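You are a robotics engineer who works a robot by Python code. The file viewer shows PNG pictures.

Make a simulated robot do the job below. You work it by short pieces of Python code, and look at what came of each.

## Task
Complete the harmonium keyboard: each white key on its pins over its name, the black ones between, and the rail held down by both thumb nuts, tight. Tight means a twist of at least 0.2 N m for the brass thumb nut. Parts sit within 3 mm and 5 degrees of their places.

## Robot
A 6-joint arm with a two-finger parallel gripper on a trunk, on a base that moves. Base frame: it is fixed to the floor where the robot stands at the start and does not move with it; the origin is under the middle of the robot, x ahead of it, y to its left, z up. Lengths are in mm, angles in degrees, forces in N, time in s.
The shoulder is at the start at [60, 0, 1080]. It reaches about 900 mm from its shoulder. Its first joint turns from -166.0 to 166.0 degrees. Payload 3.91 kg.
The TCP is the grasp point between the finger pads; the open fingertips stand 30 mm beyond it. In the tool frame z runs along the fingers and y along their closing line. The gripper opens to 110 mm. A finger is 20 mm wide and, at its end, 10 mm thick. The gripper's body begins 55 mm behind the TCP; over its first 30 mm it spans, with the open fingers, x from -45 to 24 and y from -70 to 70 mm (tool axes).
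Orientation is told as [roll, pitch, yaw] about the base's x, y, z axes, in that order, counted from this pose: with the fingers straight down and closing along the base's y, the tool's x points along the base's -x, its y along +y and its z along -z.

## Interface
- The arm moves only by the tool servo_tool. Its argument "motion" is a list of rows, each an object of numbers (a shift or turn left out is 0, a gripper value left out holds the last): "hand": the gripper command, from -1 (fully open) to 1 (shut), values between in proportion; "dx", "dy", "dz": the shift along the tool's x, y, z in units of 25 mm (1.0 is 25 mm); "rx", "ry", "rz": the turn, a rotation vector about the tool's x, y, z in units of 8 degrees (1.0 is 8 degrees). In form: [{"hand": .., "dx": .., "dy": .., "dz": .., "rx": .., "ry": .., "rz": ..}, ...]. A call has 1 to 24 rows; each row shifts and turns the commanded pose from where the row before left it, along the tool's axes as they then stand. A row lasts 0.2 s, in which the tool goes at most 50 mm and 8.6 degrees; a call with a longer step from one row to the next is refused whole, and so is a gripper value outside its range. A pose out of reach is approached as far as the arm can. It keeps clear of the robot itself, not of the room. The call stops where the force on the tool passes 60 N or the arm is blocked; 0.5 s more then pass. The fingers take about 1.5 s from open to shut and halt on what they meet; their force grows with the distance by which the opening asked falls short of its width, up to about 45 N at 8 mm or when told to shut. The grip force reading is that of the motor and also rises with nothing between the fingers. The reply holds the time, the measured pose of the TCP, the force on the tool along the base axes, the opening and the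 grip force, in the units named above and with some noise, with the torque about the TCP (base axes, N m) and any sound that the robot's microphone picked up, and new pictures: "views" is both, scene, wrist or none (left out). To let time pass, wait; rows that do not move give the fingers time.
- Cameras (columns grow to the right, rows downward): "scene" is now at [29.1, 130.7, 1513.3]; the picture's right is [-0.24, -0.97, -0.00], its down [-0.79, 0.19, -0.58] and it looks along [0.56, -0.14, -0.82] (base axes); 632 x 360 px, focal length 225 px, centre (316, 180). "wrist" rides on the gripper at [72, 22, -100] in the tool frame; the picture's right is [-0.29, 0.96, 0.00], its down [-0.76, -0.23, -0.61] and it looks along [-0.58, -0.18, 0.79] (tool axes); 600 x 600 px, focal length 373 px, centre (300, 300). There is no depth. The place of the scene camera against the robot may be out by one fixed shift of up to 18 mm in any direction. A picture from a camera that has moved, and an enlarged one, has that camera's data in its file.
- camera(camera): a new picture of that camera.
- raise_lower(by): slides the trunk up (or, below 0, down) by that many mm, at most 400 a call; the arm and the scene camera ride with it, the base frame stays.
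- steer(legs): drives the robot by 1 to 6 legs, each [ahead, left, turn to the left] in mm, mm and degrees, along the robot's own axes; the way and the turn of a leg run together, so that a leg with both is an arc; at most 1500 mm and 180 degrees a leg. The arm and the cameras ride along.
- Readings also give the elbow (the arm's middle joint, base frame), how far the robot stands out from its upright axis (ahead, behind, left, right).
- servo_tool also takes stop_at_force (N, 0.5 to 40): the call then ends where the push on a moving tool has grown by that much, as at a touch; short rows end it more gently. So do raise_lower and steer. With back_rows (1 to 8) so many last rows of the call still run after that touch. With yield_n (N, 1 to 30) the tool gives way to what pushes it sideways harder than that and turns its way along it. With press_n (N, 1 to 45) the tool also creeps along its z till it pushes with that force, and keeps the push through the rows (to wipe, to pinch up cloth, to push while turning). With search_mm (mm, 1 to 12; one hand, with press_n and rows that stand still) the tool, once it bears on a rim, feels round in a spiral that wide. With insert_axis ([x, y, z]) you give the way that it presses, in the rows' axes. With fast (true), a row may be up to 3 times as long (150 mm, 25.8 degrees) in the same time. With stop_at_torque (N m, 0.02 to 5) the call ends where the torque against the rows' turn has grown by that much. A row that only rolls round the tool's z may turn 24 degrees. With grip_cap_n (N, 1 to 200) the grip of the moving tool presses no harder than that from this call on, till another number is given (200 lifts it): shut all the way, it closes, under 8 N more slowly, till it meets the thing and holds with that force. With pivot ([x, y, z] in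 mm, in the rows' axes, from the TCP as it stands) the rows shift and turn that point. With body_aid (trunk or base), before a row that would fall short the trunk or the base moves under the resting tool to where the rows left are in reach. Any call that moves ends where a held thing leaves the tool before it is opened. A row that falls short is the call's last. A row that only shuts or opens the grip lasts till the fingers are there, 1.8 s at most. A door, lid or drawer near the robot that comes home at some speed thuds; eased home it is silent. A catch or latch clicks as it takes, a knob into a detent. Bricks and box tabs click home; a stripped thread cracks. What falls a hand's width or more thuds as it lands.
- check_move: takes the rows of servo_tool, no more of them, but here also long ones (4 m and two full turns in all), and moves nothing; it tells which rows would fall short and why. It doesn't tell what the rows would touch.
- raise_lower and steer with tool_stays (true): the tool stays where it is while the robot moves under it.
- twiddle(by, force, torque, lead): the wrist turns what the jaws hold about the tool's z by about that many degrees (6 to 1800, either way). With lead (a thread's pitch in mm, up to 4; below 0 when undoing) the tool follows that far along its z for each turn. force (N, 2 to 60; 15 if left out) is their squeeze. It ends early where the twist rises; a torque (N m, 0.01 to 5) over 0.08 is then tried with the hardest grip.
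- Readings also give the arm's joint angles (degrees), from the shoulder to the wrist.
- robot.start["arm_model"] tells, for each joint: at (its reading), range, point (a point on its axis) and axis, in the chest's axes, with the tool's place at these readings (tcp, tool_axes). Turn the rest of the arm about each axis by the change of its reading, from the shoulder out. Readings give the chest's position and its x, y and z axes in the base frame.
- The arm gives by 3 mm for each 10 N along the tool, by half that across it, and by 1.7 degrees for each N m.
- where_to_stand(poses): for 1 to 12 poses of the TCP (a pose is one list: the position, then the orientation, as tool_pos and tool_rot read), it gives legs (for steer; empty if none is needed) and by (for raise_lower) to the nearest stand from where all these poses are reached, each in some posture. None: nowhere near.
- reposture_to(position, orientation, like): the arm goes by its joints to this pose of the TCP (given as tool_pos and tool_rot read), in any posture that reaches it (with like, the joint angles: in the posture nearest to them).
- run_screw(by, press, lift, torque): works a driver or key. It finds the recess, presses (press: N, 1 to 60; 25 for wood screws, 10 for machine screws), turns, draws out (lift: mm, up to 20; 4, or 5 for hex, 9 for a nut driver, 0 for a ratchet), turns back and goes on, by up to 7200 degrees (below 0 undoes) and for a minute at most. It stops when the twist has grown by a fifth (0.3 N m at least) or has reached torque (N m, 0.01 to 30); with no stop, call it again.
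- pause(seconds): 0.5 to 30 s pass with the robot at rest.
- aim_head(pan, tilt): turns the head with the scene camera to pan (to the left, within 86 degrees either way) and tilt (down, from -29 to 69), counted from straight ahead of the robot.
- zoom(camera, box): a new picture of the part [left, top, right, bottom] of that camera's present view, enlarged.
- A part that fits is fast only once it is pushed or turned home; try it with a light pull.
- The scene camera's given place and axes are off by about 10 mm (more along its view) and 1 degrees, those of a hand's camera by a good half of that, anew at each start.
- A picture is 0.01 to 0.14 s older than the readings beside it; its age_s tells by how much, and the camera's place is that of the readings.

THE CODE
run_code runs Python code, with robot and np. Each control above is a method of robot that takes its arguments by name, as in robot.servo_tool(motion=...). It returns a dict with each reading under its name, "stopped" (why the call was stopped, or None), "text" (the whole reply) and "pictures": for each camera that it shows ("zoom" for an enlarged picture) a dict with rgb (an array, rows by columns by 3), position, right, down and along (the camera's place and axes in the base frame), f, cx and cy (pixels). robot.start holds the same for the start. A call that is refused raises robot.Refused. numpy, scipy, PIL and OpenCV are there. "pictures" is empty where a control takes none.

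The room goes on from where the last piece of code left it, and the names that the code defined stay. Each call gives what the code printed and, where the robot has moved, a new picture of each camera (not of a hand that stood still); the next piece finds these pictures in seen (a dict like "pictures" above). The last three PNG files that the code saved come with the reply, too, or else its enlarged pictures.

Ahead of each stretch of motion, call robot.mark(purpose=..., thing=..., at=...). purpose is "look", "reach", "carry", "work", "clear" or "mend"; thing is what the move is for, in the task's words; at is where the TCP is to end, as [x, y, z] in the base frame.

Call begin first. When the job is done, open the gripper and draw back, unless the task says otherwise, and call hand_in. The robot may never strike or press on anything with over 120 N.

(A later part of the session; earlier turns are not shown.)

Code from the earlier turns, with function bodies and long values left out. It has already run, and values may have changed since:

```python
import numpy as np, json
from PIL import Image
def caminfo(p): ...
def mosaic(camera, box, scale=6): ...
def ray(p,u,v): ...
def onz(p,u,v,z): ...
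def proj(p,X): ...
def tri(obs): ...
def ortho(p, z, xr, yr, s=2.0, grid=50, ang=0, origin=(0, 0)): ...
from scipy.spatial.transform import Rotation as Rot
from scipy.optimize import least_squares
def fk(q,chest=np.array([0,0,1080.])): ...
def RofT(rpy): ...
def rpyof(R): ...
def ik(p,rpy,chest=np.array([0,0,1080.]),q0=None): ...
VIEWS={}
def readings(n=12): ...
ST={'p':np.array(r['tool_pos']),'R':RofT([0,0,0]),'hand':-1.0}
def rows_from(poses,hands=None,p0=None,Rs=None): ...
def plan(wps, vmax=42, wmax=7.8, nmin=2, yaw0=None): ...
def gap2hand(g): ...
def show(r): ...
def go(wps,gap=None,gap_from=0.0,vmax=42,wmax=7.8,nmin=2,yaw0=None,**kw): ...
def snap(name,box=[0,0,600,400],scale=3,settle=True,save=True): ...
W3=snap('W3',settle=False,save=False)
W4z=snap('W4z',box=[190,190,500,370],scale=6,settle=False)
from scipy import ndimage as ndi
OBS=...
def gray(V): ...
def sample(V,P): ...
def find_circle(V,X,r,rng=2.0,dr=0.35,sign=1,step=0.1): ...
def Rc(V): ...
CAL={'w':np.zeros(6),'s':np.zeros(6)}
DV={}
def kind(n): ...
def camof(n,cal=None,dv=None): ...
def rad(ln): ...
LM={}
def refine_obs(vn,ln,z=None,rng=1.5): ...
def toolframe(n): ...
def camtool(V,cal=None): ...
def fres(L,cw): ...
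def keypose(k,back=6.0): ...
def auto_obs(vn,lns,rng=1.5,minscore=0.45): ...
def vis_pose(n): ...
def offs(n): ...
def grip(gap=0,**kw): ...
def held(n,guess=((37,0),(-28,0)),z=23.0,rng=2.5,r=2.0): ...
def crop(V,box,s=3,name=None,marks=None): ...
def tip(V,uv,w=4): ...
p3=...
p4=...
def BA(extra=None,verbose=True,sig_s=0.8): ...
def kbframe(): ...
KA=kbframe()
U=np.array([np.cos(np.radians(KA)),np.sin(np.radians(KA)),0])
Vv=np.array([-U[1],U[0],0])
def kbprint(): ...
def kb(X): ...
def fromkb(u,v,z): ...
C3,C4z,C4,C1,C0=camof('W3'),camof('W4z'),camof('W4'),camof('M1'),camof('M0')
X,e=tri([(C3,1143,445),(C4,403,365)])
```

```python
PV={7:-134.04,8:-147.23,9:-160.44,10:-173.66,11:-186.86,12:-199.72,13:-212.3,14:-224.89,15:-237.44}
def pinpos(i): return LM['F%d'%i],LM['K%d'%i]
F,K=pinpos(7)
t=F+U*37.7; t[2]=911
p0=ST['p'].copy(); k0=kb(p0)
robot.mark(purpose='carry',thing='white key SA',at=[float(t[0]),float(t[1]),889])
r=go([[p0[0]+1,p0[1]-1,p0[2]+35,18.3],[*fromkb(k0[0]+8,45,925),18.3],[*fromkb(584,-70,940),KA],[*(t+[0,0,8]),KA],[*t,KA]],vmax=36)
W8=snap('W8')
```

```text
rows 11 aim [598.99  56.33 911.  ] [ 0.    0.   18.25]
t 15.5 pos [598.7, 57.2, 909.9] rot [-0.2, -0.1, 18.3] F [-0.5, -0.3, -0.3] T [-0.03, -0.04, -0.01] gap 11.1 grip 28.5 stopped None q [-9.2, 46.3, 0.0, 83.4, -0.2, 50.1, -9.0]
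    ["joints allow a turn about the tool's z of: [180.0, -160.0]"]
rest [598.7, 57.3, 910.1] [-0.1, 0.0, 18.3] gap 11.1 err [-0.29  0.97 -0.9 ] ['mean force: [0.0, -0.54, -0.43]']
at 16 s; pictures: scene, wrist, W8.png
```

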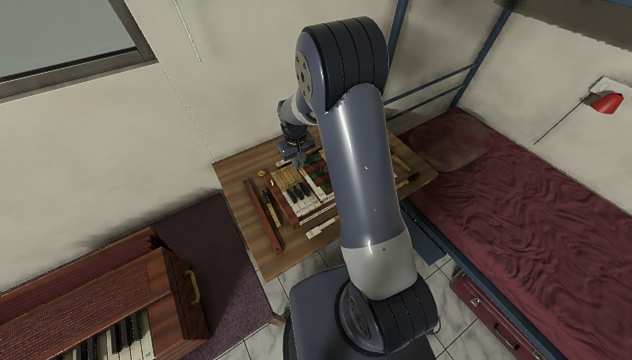

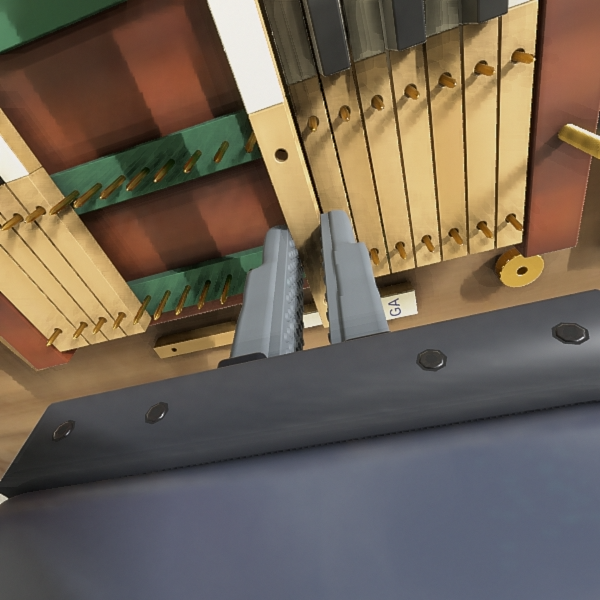

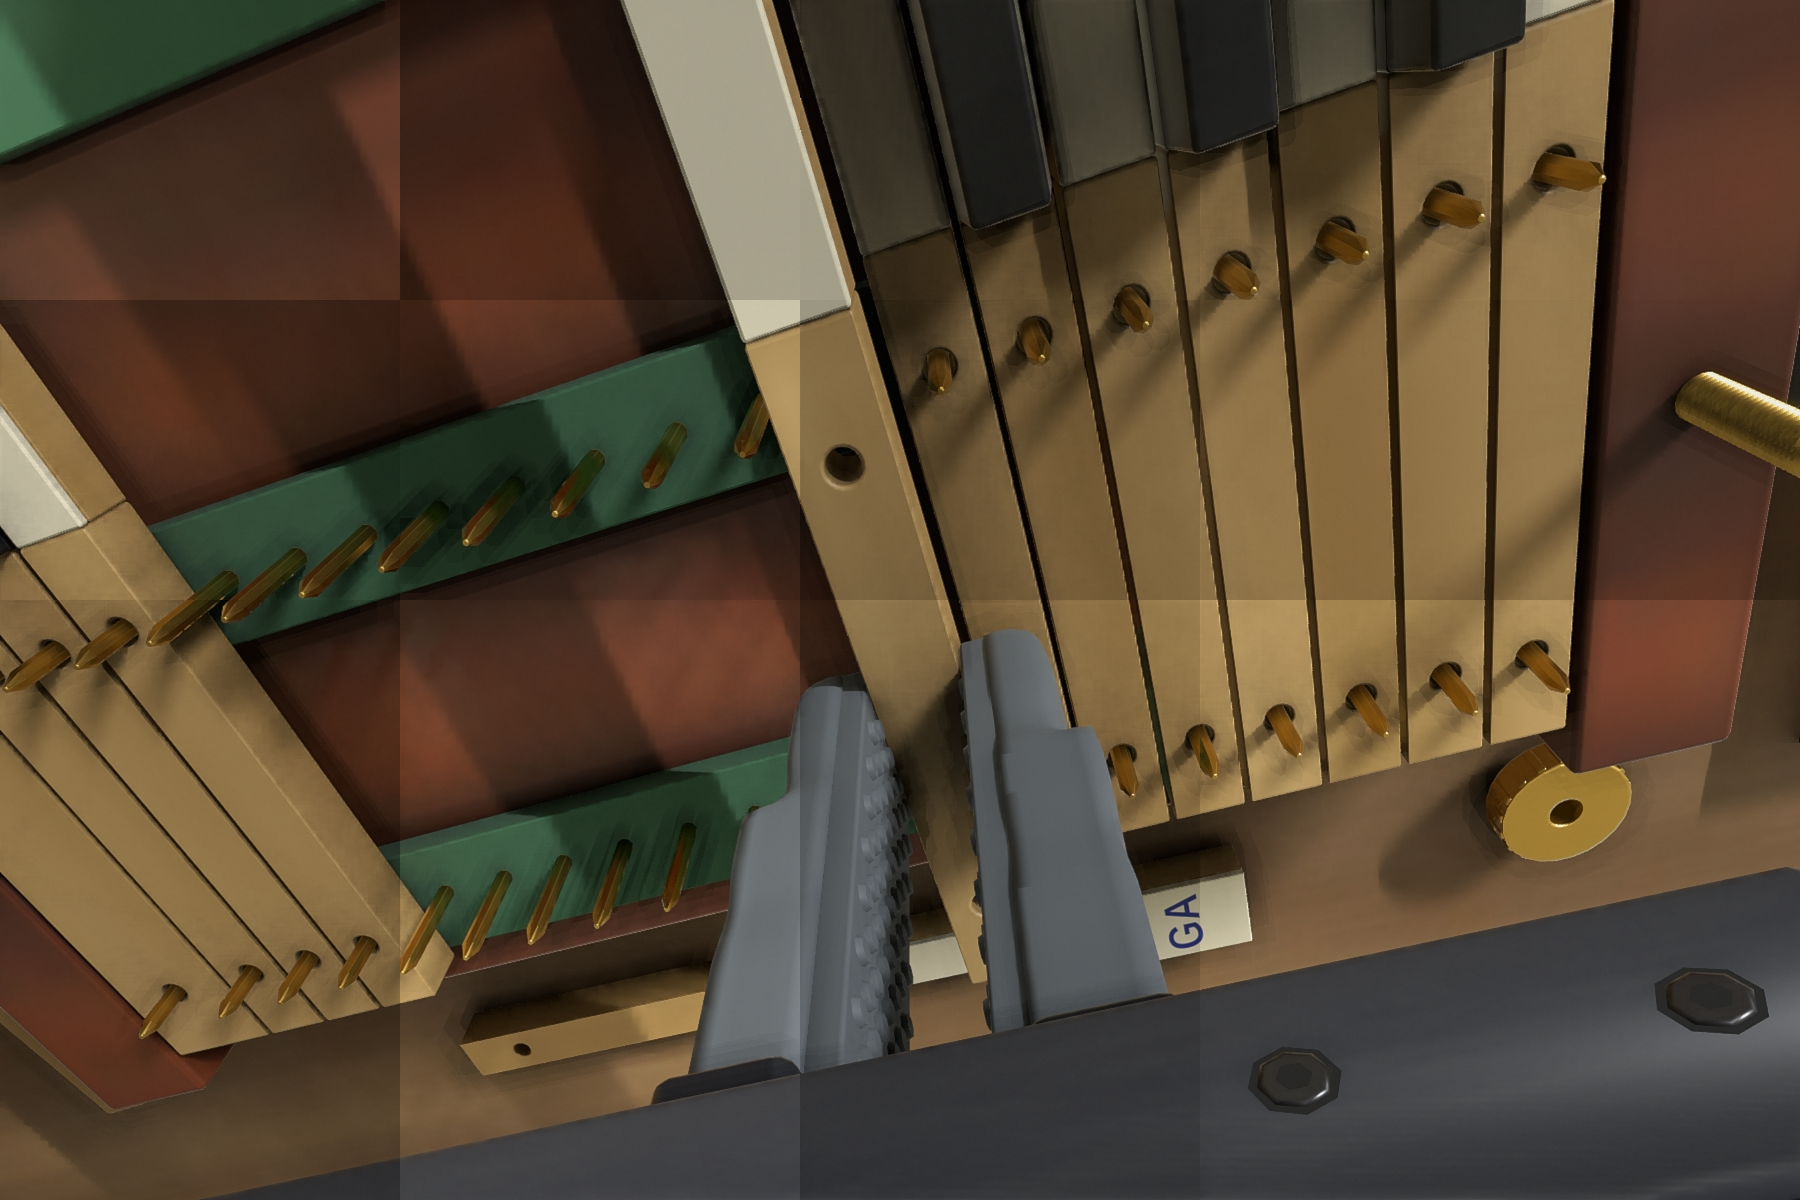

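```python
for l,i,j in [('F2',3,4),('F1',3,5),('F0',3,6),('K0',3,6)]:
    s=l[0]; LM[l]=2*LM[s+str(i)]-LM[s+str(j)]
PINS=[s+str(i) for s in 'FK' for i in range(20)]
def dog(V):
    if 'D' not in V:
        g=V['rgb'].astype(np.float32); g=g[...,0]*0.3+g[...,1]*0.5+g[...,2]*0.2; g=np.log(g+25)*100; s=V['f']/2240
        V['D']=ndi.gaussian_filter(g,1.6*s+0.3)-ndi.gaussian_filter(g,4.0*s+0.5)
    return V['D']
def pnp(n,obs,sig=0.5):
    V=VIEWS[n]; names=list(obs); X=np.array([LM[l] for l in names]); uv=np.array([obs[l] for l in names])
    f=lambda d: np.r_[((proj(camof(n,dv=d),X)-uv)/sig).ravel(),d[:3]/1.2,d[3:]/0.12]
    s=least_squares(f,np.zeros(6),loss='cauchy',f_scale=1.5)
    return s.x,dict(zip(names,np.linalg.norm(f(s.x)[:-6].reshape(-1,2),axis=1)*sig))
def locate(n,pins=None,rng=3.5,store=True):
    V=VIEWS[n]; DV.pop(n,None); C=camof(n); D=dog(V); pins=pins or PINS
    X=np.array([LM[l] for l in pins]); H,W=D.shape
    Dm=ndi.maximum_filter(D,3)
    g=np.arange(-rng,rng+.01,0.2); G=np.stack(np.meshgrid(g,g,np.arange(-3,3.01,0.4),indexing='ij'),-1).reshape(-1,3)
    uv=proj(C,X[None]+G[:,None]); sc=np.clip(ndi.map_coordinates(Dm,[uv[...,1]-.5,uv[...,0]-.5],order=0,mode='constant'),0,25).sum(1)
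    d=G[np.argmax(sc)]; C=camof(n,dv=np.r_[-d,0,0,0])
    for it,w in enumerate([4,2]):
        obs={}
        for l in pins:
            u=proj(C,LM[l])
            if not(14<u[0]<W-14 and 14<u[1]<H-14): continue
            q,s=tip(V,u,w)
            if q is not None and s>7: obs[l]=q
        dv,e=pnp(n,obs); C=camof(n,dv=dv)
    obs={l:obs[l] for l in obs if e[l]<1.2}
    dv,e=pnp(n,obs); DV[n]=dv
    if store: OBS[n]=obs
    print('located with',len(obs),'tips rms',np.sqrt(np.mean(np.square(list(e.values())))).round(2),'dv',dv.round(2),list(obs))
    return obs
def edge_line(Ct,xs,y0,z,rng=1.5,sign=None):
    ys=np.arange(y0-rng,y0+rng,0.02);out=[]
    for x in xs:
        P=np.stack([np.add.outer(0*ys,np.linspace(-1,1,7))+x,np.add.outer(ys,np.zeros(7)),np.full((len(ys),7),z)],-1)
        g=sample(Ct,P).mean(1); g=np.exp(g); d=ndi.gaussian_filter1d(g,5,order=1)
        d=np.abs(d) if sign is None else d*sign
        out.append((x,ys[np.argmax(d)],d.max()))
    return np.array(out)
o=locate('W8')
h=held('W8',guess=[(37.7,0)])
E=edge_line(camtool(W8),np.r_[np.arange(-40,-14,4),np.arange(14,50,4)],-6.1,23,sign=1);print(E.round(2))
p,R=vis_pose('W8');print(p,rpyof(R))
for l in ['F7','K7']: print(l,'in tool',(R.T@(LM[l]-p)).round(2))
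```

```text
located with 27 tips rms 0.3 dv [ 0.87  0.93  0.48 -0.11  0.03 -0.06] ['F0', 'F1', 'F2', 'F3', 'F4', 'F5', 'F6', 'F10', 'F11', 'F12', 'F13', 'F14', 'F15', 'F16', 'K0', 'K1', 'K2', 'K3', 'K4', 'K5', 'K12', 'K13', 'K14', 'K15', 'K16', 'K17', 'K18']
held hole [37.73  0.17 23.  ] 1.12
[[-40.    -5.74   2.09]
 [-36.    -5.62   0.82]
 [-32.    -5.72   1.96]
 [-28.    -5.86   4.55]
 [-24.    -5.94   3.9 ]
 [-20.    -5.96   2.27]
 [-16.    -6.     1.55]
 [ 14.    -5.94   4.36]
 [ 18.    -5.98   4.38]
 [ 22.    -5.98   4.49]
 [ 26.    -5.98   4.07]
 [ 30.    -6.02   4.4 ]
 [ 34.    -6.04   4.29]
 [ 38.    -6.06   5.84]
 [ 42.    -6.06   6.66]
 [ 46.    -5.98   4.9 ]]
[598.99837095  57.40698952 910.45995839] [-0.19363813 -0.09199711 18.25420049]
F7 in tool [38.11 -0.88 40.7 ]
K7 in tool [-26.9   -0.87  40.79]
at 16 s; pictures: none, as the robot has not moved
```

```python
def align(n,i,h,yaw_in_hand=0.0):
    # shift and turn that bring the held key's holes over pins i
    p,R=vis_pose(n); F,K=pinpos(i)
    a=np.radians(yaw_in_hand); h1=np.array(h); h2=h1-65*np.array([np.cos(a),np.sin(a),0])
    H1,H2=p+R@h1,p+R@h2
    dyaw=KA-np.degrees(np.arctan2(*(H2-H1)[[1,0]])); dyaw=(dyaw+180)%360-180
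    Q=Rot.from_euler('z',dyaw,degrees=True).as_matrix()
    d=(F+K)/2-(p+Q@((H1+H2)/2-p)); d[2]=0
    print('errors u,v front',kb(H1-F)[:2].round(2),'back',kb(H2-K)[:2].round(2),'dyaw',round(dyaw,2),'key top z',round(H1[2],2),'tcp z',round(p[2],2))
    return d,dyaw,p
d,dyaw,pv=align('W8',7,h[0],-0.1)
y=rpyof(ST['R'])[2]+dyaw; p0=ST['p']+d
poses=[(p0+[0,0,-dz],RofT([0,0,y])) for dz in [1.5,4,8,12,16,19,pv[2]-889.5]]
def run(poses,hands=None,**kw):
    r=robot.servo_tool(motion=rows_from(poses,hands),**kw)
    if r['stopped']: ST['p']=np.array(r['tool_pos']);ST['R']=RofT(r['tool_rot'])
    else: ST['p'],ST['R']=poses[-1][0].copy(),poses[-1][1].copy()
    if hands is not None: ST['hand']=hands[-1]
    ST['last']=r; print('aim',poses[-1][0].round(2)); show(r); return r
r=run(poses,stop_at_force=7)
W9=snap('W9')
o=locate('W9');h=held('W9',guess=[(37.7,0)]);_=align('W9',7,h[0],-0.1)
```

```text
errors u,v front [0.35 1.1 ] back [0.34 1.21] dyaw -0.11 key top z 887.4 tcp z 910.46
aim [599.02  55.11 890.04]
t 17.9 pos [597.4, 55.6, 889.2] rot [-0.1, 0.0, 18.3] F [-0.3, 0.1, -0.2] T [0.0, -0.04, 0.0] gap 11.1 grip 29.2 stopped None q [-9.1, 48.5, 0.0, 83.9, -0.1, 47.5, -9.1]
    ["joints allow a turn about the tool's z of: [180.0, -160.0]"]
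rest [600.3, 56.2, 888.8] [-0.1, 0.0, 18.3] gap 11.1 err [ 1.28  1.09 -1.24] ['mean force: [0.33, 0.11, -0.44]']
located with 27 tips rms 0.35 dv [ 0.49  0.57  0.65 -0.08 -0.12 -0.11] ['F0', 'F1', 'F2', 'F3', 'F4', 'F5', 'F6', 'F7', 'F8', 'F9', 'F10', 'F11', 'F12', 'F13', 'F14', 'F15', 'K0', 'K1', 'K2', 'K3', 'K4', 'K5', 'K12', 'K13', 'K14', 'K15', 'K16']
held hole [37.73 -0.44 23.  ] 0.73
errors u,v front [0.13 0.  ] back [0.12 0.1 ] dyaw -0.1 key top z 866.88 tcp z 889.93
at 18 s; pictures: scene, wrist, W9.png
```

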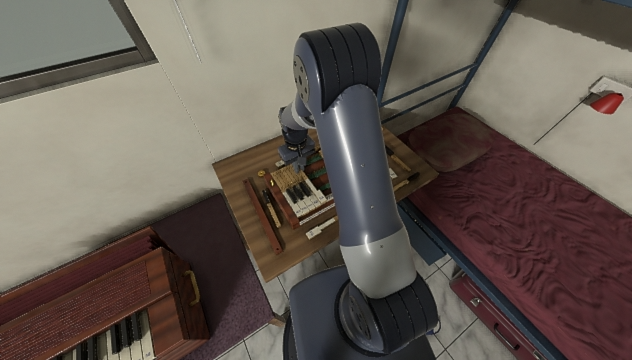

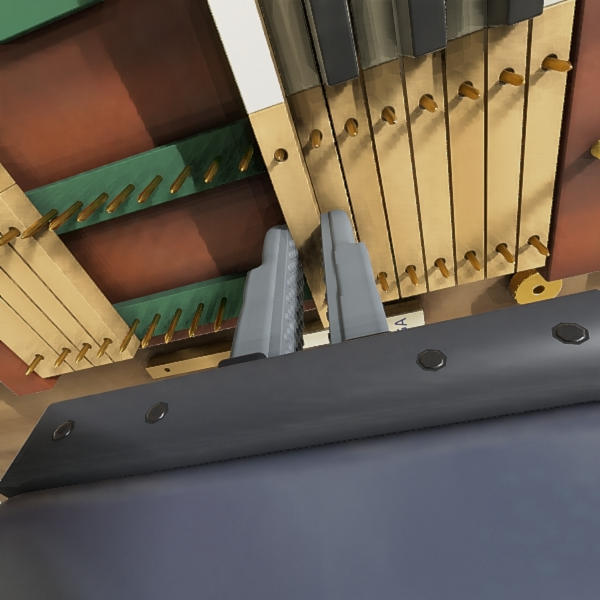

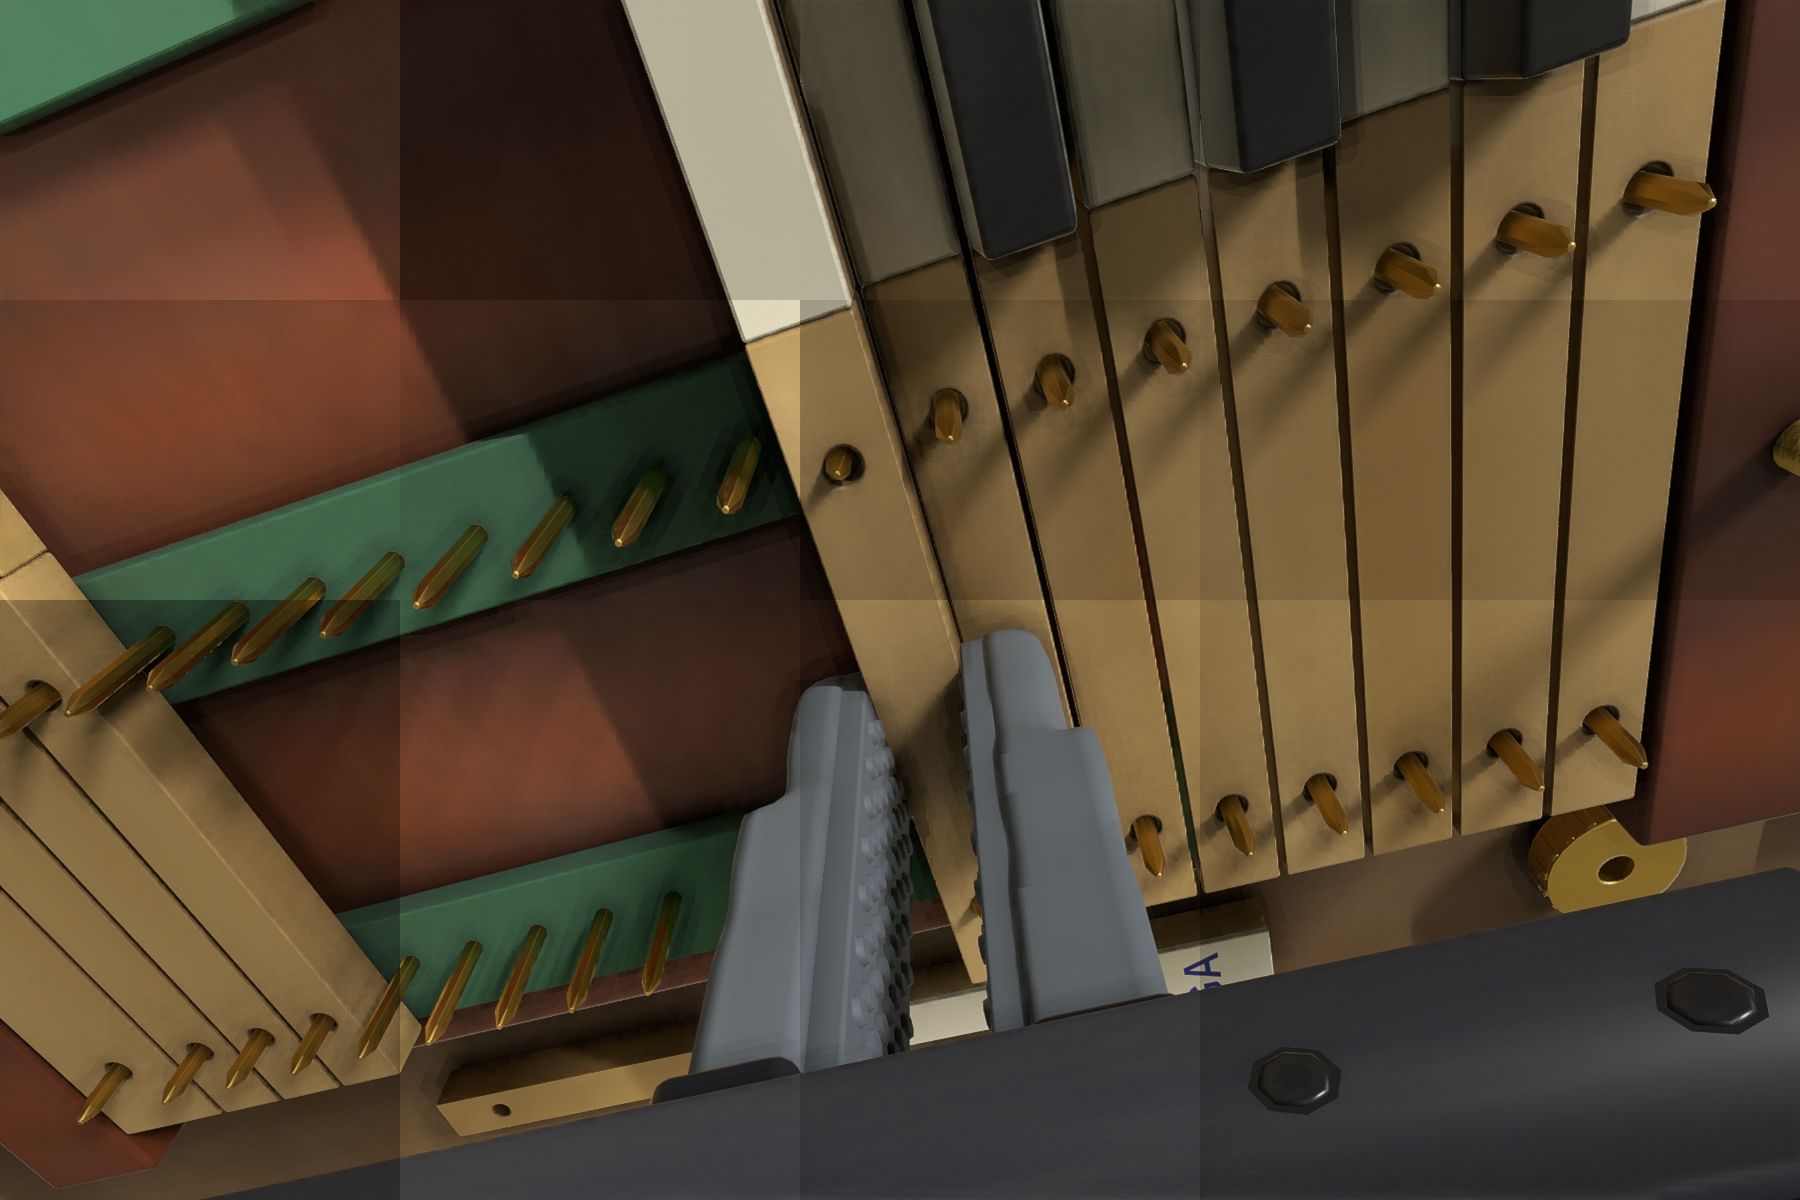

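```python
robot.mark(purpose='clear',thing='white key SA',at=[599,55,905])
r=grip(24)
W10=snap('W10')
```

```text
t 18.9 pos [599.9, 56.0, 889.1] rot [-0.2, 0.0, 18.3] F [-0.6, 0.0, 0.0] T [0.01, -0.02, -0.01] gap 24.2 grip 0.0 stopped None q [-9.1, 48.5, 0.0, 83.8, -0.2, 47.7, -9.0]
    ['mean force: [0.16, 0.03, -0.15]', "joints allow a turn about the tool's z of: [180.0, -160.0]"]
rest [600.0, 56.0, 889.1] [-0.2, 0.0, 18.3] gap 24.2 err [ 0.98  0.89 -0.94] ['mean force: [-0.08, -0.17, -0.07]']
at 19 s; pictures: scene, wrist, W10.png
```

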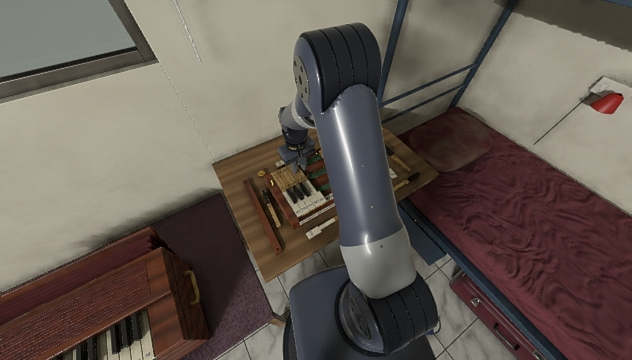

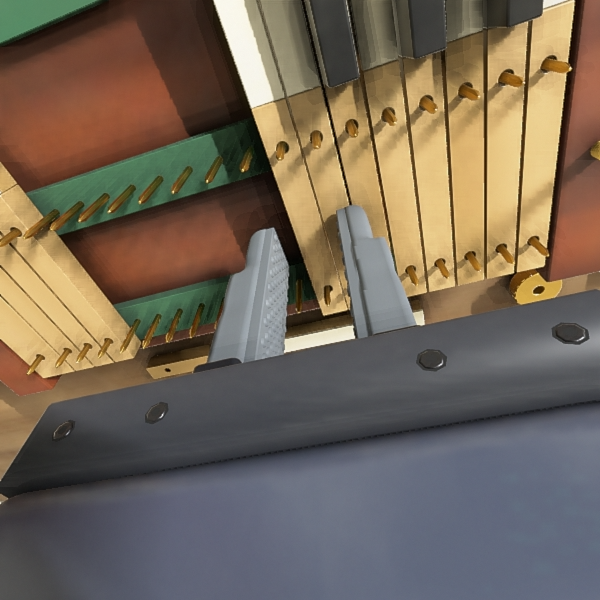

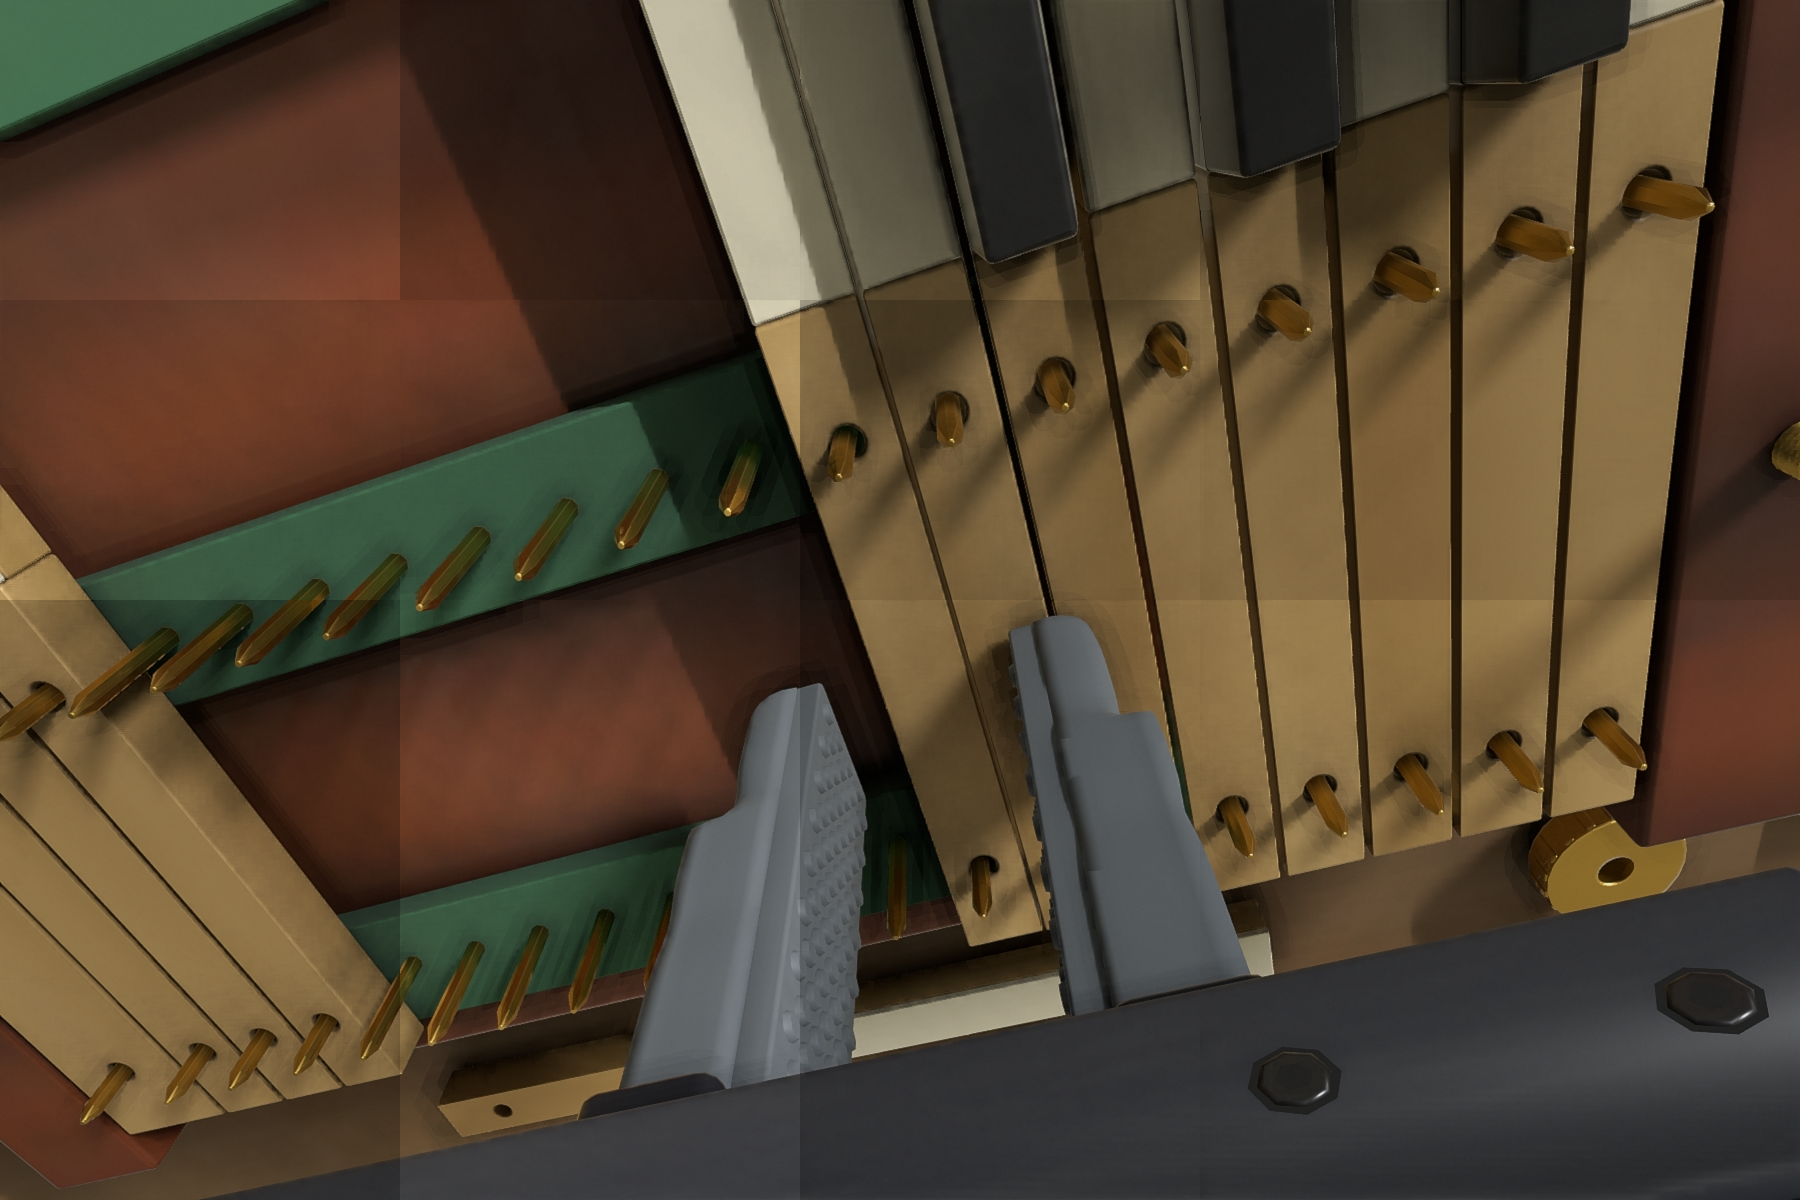

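```python
for n in ['W8','W9']:
    OBS[n].pop('F7',None)
BA(extra=fres,verbose=False);BA(extra=fres)
KA=kbframe();U=np.array([np.cos(np.radians(KA)),np.sin(np.radians(KA)),0]);Vv=np.array([-U[1],U[0],0])
kbprint()
KT=np.mean([LM[k+'h1'][2] for k in ['SA','RE','GA','MA','PA']]);PT=np.mean([LM['F%d'%i][2] for i in range(7,16)]);print(KT,PT)
c,yaw=keypose('RE');print(c,yaw,kb(c))
```

```text
cal w [-3.8   4.42 -4.34 -0.37 -0.24 -0.25] sd [0.25 0.26 0.46 0.07 0.07 0.08]
cal s [-1.75 -1.34 15.01 -0.11 -0.39 -0.23] keytop z 811.63 hole dist 65.0
cal w [-3.8   4.42 -4.34 -0.37 -0.24 -0.25] sd [0.25 0.26 0.46 0.07 0.07 0.08]
cal s [-1.75 -1.34 15.01 -0.11 -0.39 -0.23] keytop z 811.63 hole dist 65.0
M0 22 rms px 0.12 max 0.5 dv [ 0.12 -0.06  0.03  0.    0.    0.  ]
M1 22 rms px 0.1 max 0.22 dv [-0.08  0.06 -0.07 -0.   -0.   -0.  ]
W0 7 rms px 0.05 max 0.09 dv [-0.56  0.68  0.07  0.06  0.04  0.04]
W3 27 rms px 0.17 max 0.66 dv [ 0.46 -0.32  0.33  0.   -0.01  0.04]
W4 9 rms px 0.11 max 0.27 dv [-0.03 -0.53 -0.59 -0.   -0.    0.  ]
W5 3 rms px 0.12 max 0.19 dv [ 0.11 -0.51  0.16  0.   -0.01 -0.06]
W6 2 rms px 0.1 max 0.14 dv [-1.07  0.03 -0.68 -0.    0.04  0.03]
W4z 33 rms px 0.21 max 0.62 dv [-0.03 -0.53 -0.59 -0.   -0.    0.  ]
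W8 27 rms px 0.09 max 0.24 dv [ 0.62  0.51  0.25 -0.04  0.03 -0.01]
W9 26 rms px 0.09 max 0.27 dv [ 0.28  0.17  0.44 -0.01 -0.1  -0.06]
kb yaw by rows 18.273073035615703 by pairs 18.270770167356172
0 [548.44 -45.99 869.45] [613.46 -46.02 869.46]
1 [548.43 -58.59 869.46] [613.45 -58.61 869.46]
2 [548.43 -71.18 869.45] [613.44 -71.2  869.46]
3 [548.43 -83.77 869.46] [613.44 -83.78 869.45]
4 [548.42 -96.35 869.45] [613.44 -96.35 869.46]
5 [ 548.43 -108.92  869.46] [ 613.43 -108.93  869.45]
6 [ 548.41 -121.5   869.46] [ 613.41 -121.48  869.45]
7 [ 548.47 -134.38  869.45] [ 613.47 -134.4   869.46]
8 [ 548.46 -147.56  869.45] [ 613.47 -147.59  869.46]
9 [ 548.47 -160.8   869.46] [ 613.48 -160.79  869.46]
10 [ 548.46 -174.01  869.46] [ 613.47 -173.99  869.46]
11 [ 548.49 -187.21  869.45] [ 613.52 -187.22  869.46]
12 [ 548.49 -200.09  869.45] [ 613.51 -200.09  869.45]
13 [ 548.52 -212.66  869.46] [ 613.5  -212.67  869.46]
14 [ 548.5  -225.25  869.46] [ 613.5  -225.23  869.44]
15 [ 548.5  -237.81  869.45] [ 613.49 -237.8   869.45]
16 [ 548.52 -250.42  869.43] [ 613.44 -250.28  869.45]
17 [ 548.42 -262.85  869.46] [ 613.41 -262.87  869.46]
18 [ 548.48 -275.52  869.45] [ 613.48 -275.46  869.44]
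19 [ 548.26 -292.55  869.44] [ 613.31 -292.72  869.46]
811.6254663692811 869.456154112908
[ 723.86911692 -170.79536355  811.62685674] 21.582071486918064 [ 633.81428253 -389.14908441  811.62685674]
at 19 s; pictures: none, as the robot has not moved
```

```python
robot.mark(purpose='reach',thing='white key RE',at=[float(c[0]),float(c[1]),float(KT+23)])
p0=ST['p'].copy()
r=go([[p0[0]+1,p0[1]-3,p0[2]+25,KA],[640,-20,935,19],[c[0]-12,c[1]+25,925,yaw],[c[0],c[1],872,yaw]],gap=30,gap_from=0.2)
W11=snap('W11')
auto_obs('W11',['REh1','REh2'],rng=3)
```

```text
rows 10 aim [ 723.87 -170.8   872.  ] [ 0.    0.   21.58]
t 22.3 pos [723.2, -171.3, 872.3] rot [0.1, 0.0, 21.4] F [-0.7, 0.7, 0.7] T [0.01, -0.03, 0.02] gap 30.0 grip 0.1 stopped None q [14.2, 67.7, 0.0, 46.8, 0.3, 65.4, -35.8]
    ["joints allow a turn about the tool's z of: [200.0, -130.0]"]
rest [723.2, -170.8, 872.7] [0.1, 0.0, 21.4] gap 30.0 err [-0.67 -0.    0.7 ] ['mean force: [0.09, -0.34, -0.18]']
REh1 score 0.87 shift [-0.6   1.26] px [853. 379.]
REh2 score 1.0 shift [-0.51  1.4 ] px [972. 764.]
at 23 s; pictures: scene, wrist, W11.png
```

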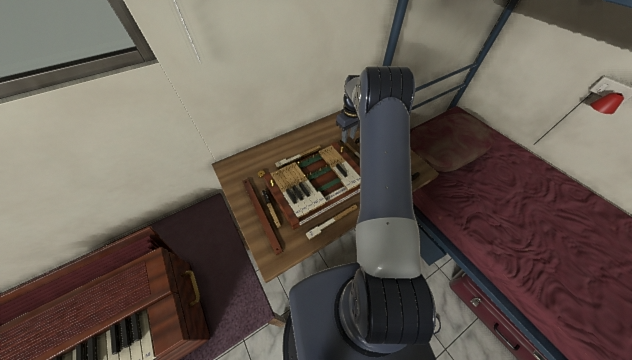

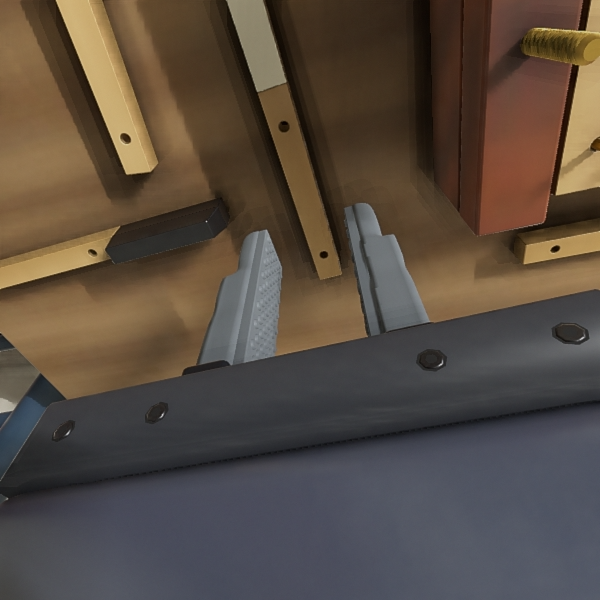

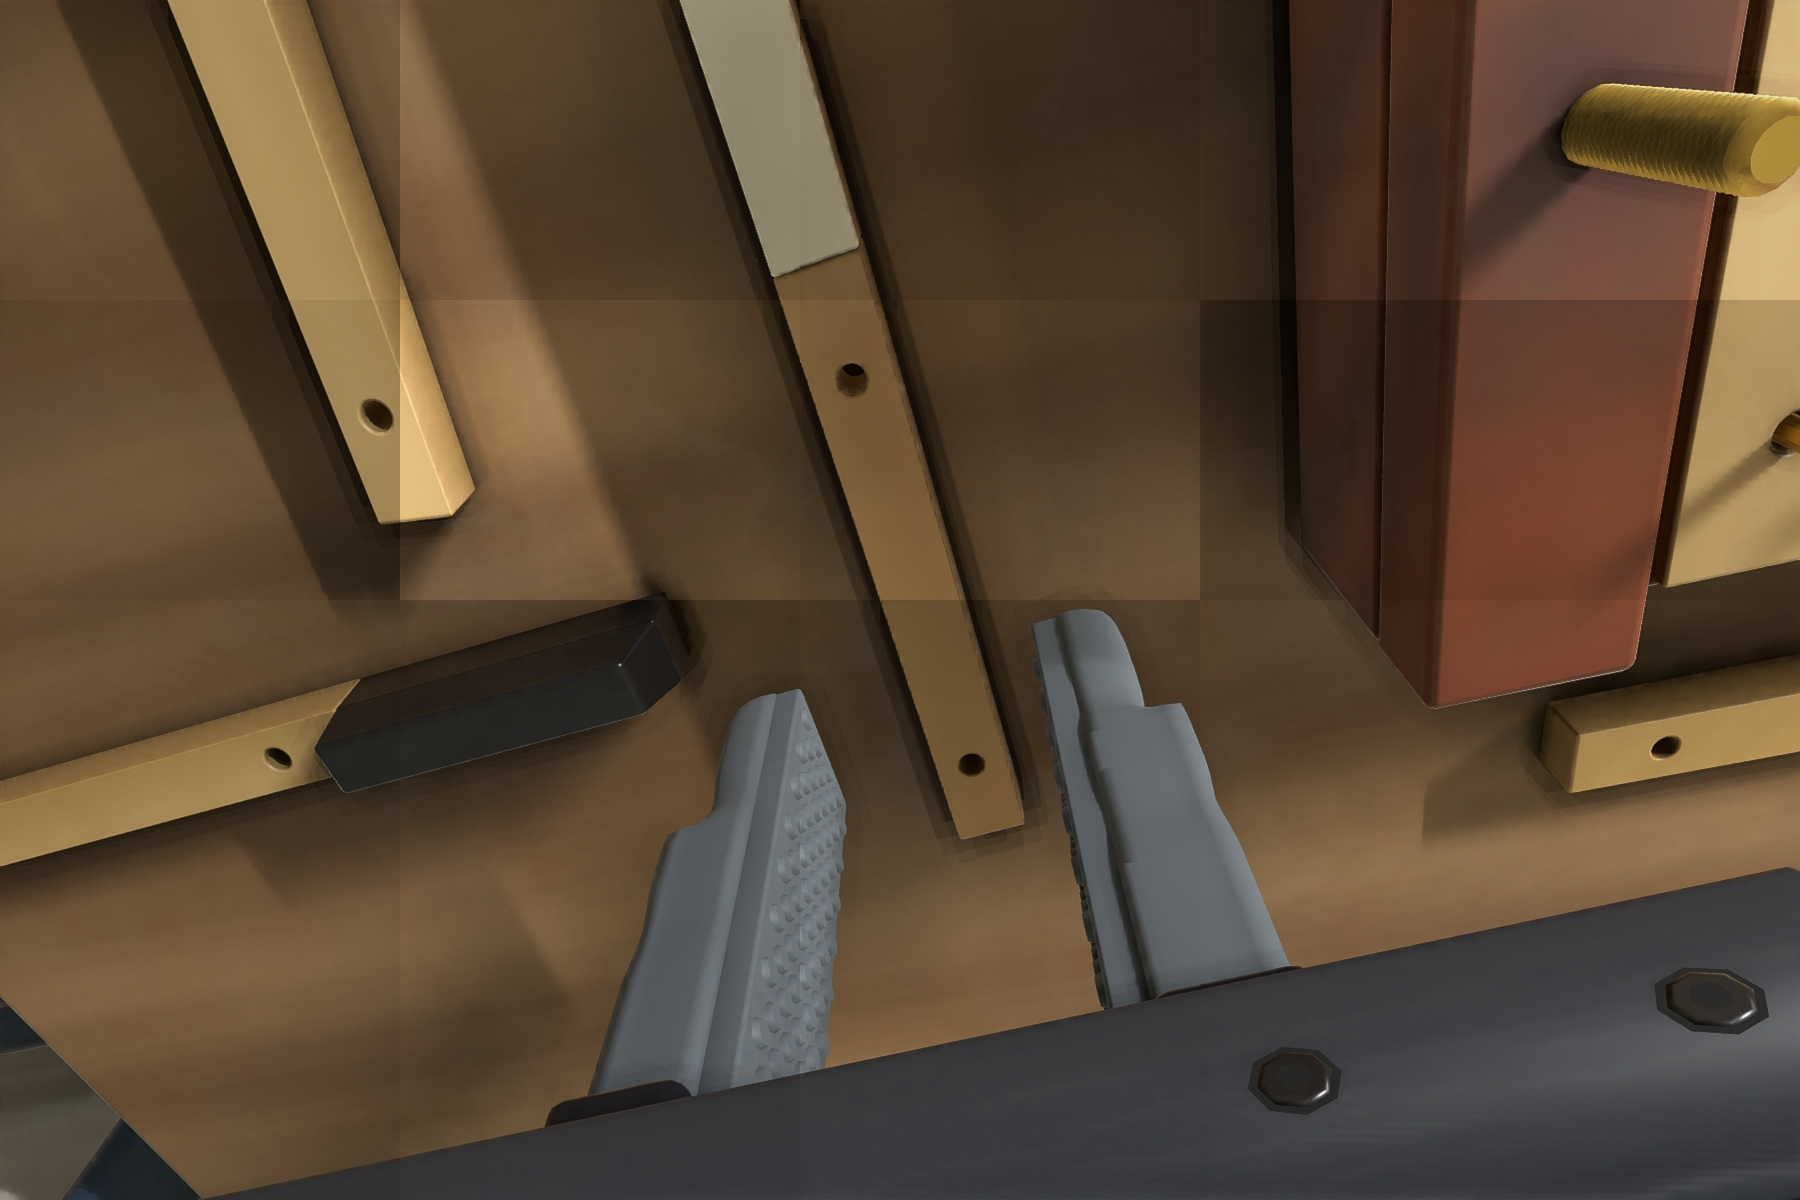

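```python
def pregrasp_fix(n,lns,rng=3):
    auto_obs(n,lns,rng=rng); dv,e=pnp(n,OBS[n]); DV[n]=dv; print('dv',dv.round(2),{k:round(v,2) for k,v in e.items()})
    return offs(n)
def take(k,d,dy,back=6.0,flip=False,depth=7):
    c,yaw=keypose(k,back); yaw+=180*flip
    t=np.array([c[0],c[1],KT-depth+30])+d
    poses=plan([[*t,yaw+dy]],vmax=18,nmin=3)
    hands=[ST['hand']]*len(poses)
    poses.append(poses[-1]);hands.append(ST['hand'])
    poses.append(poses[-1]);hands.append(1.0)
    return run(poses,hands)
d,dy=pregrasp_fix('W11',['REh1','REh2','MAh2','B2h1','GAh2'])
r=take('RE',d,dy)
W12=snap('W12',box=[150,0,450,400],settle=False,save=False)
h=held('W12',guess=[(38.5,0)])
```

```text
REh1 score 0.87 shift [-0.6   1.26] px [853. 379.]
REh2 score 1.0 shift [-0.51  1.4 ] px [972. 764.]
MAh2 score 1.0 shift [-0.74  1.26] px [379. 415.]
B2h1 score 0.96 shift [-0.63  0.94] px [278. 758.]
GAh2 score 1.11 shift [-0.57  1.14] px [1665.  747.]
dv [ 0.76 -1.57 -0.07  0.08  0.03  0.08] {'REh1': np.float64(0.4), 'REh2': np.float64(1.02), 'MAh2': np.float64(0.47), 'B2h1': np.float64(0.63), 'GAh2': np.float64(0.31)}
cmd-vis [ 0.71  0.21 -1.84] 0.03
aim [ 724.58 -170.59  832.79]
t 25.0 pos [723.4, -171.3, 832.1] rot [0.0, 0.0, 21.4] F [0.2, 0.4, -0.1] T [0.02, -0.03, 0.03] gap 10.9 grip 29.0 stopped None q [14.2, 71.7, 0.0, 46.3, 0.2, 61.9, -35.6]
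    ['mean force: [-0.11, 0.24, 0.11]', "joints allow a turn about the tool's z of: [200.0, -130.0]"]
held hole [38.62 -0.   23.  ] 0.82
at 25 s; pictures: scene, wrist, 250_zoom.png, 251_zoom.png, 252_zoom.png
```

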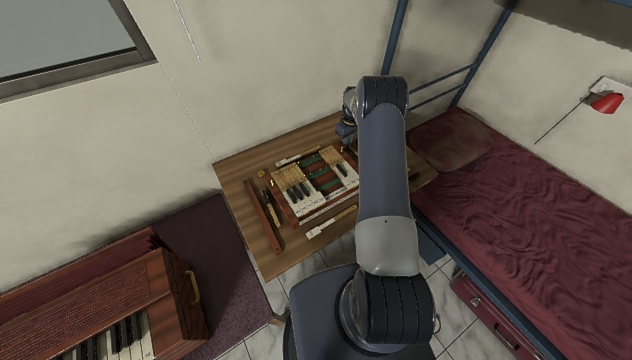

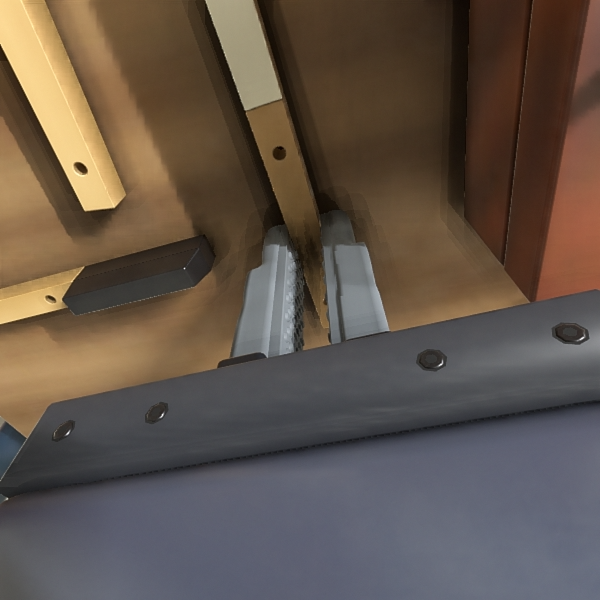

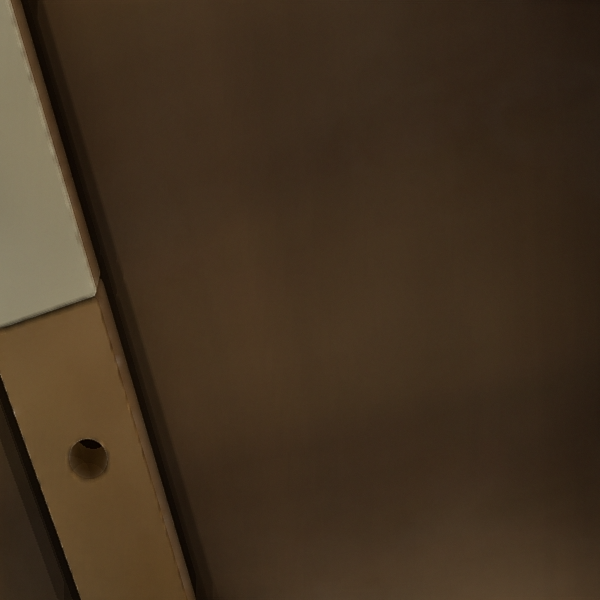

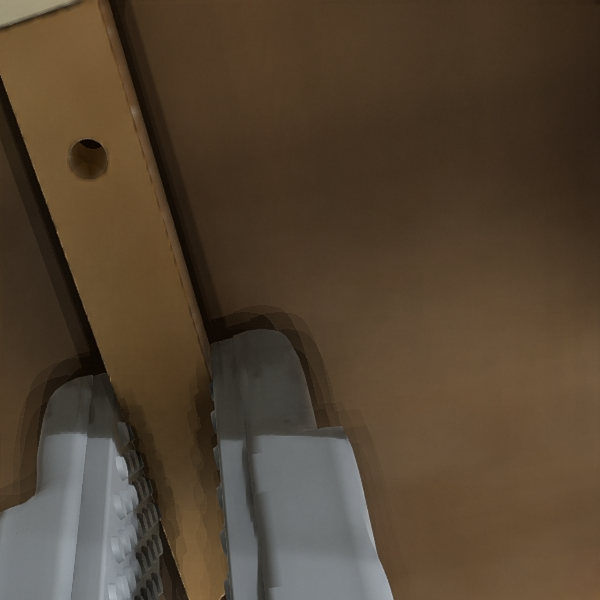

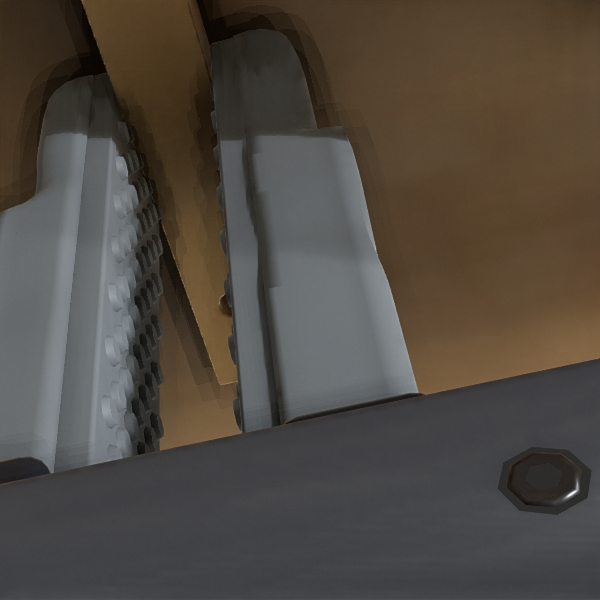

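```python
def hover_target(i,hx,flip=False):
    F,K=pinpos(i); t=F+U*hx; t[2]=PT+41.5; return t
def check_hold(n,hx):
    h=held(n,guess=[(hx,0)])[0]
    E=edge_line(camtool(VIEWS[n]),np.r_[np.arange(-28,-14,4),np.arange(14,50,4)],-5.9,23,rng=1.2,sign=None)
    print('edge',E[:,1].round(2))
    return h
t=hover_target(9,38.6)
robot.mark(purpose='carry',thing='white key RE',at=[float(t[0]),float(t[1]),889])
p0=ST['p'].copy();k0=kb(p0);y0=rpyof(ST['R'])[2]
r=go([[p0[0],p0[1],p0[2]+45,y0],[*fromkb(625,-365,922),y0-0.5],[*fromkb(608,-295,942),19.5],[*fromkb(590,-190,930),KA],[*t,KA]],vmax=36)
W13=snap('W13')
o=locate('W13');h=check_hold('W13',38.6);d,dyaw,pv=align('W13',9,h)
```

```text
rows 11 aim [607.88  31.39 910.96] [ 0.    0.   18.27]
t 28.3 pos [608.9, 32.7, 912.1] rot [-0.2, 0.1, 18.4] F [0.3, 1.1, -0.6] T [0.03, -0.01, 0.01] gap 10.9 grip 28.4 stopped None q [-6.2, 46.9, 0.0, 81.9, -0.3, 51.3, -12.1]
    ["joints allow a turn about the tool's z of: [180.0, -160.0]"]
rest [609.0, 32.7, 912.1] [-0.2, 0.1, 18.4] gap 10.9 err [1.12 1.31 1.14] ['mean force: [0.04, -0.7, -0.42]']
located with 29 tips rms 0.39 dv [-0.68  0.22 -0.04 -0.08  0.06 -0.03] ['F1', 'F2', 'F3', 'F4', 'F5', 'F6', 'F7', 'F8', 'F10', 'F13', 'F14', 'F15', 'F16', 'F17', 'F18', 'K0', 'K1', 'K2', 'K3', 'K4', 'K5', 'K6', 'K7', 'K14', 'K15', 'K16', 'K17', 'K18', 'K19']
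held hole [38.6   0.06 23.  ] 1.07
edge [-6.3  -6.38 -6.4  -6.2  -6.26 -6.26 -6.26 -6.28 -6.32 -6.32 -6.38 -6.3
 -6.3 ]
errors u,v front [1.1  0.44] back [1.09 0.73] dyaw -0.26 key top z 889.02 tcp z 911.99
at 29 s; pictures: scene, wrist, W13.png
```

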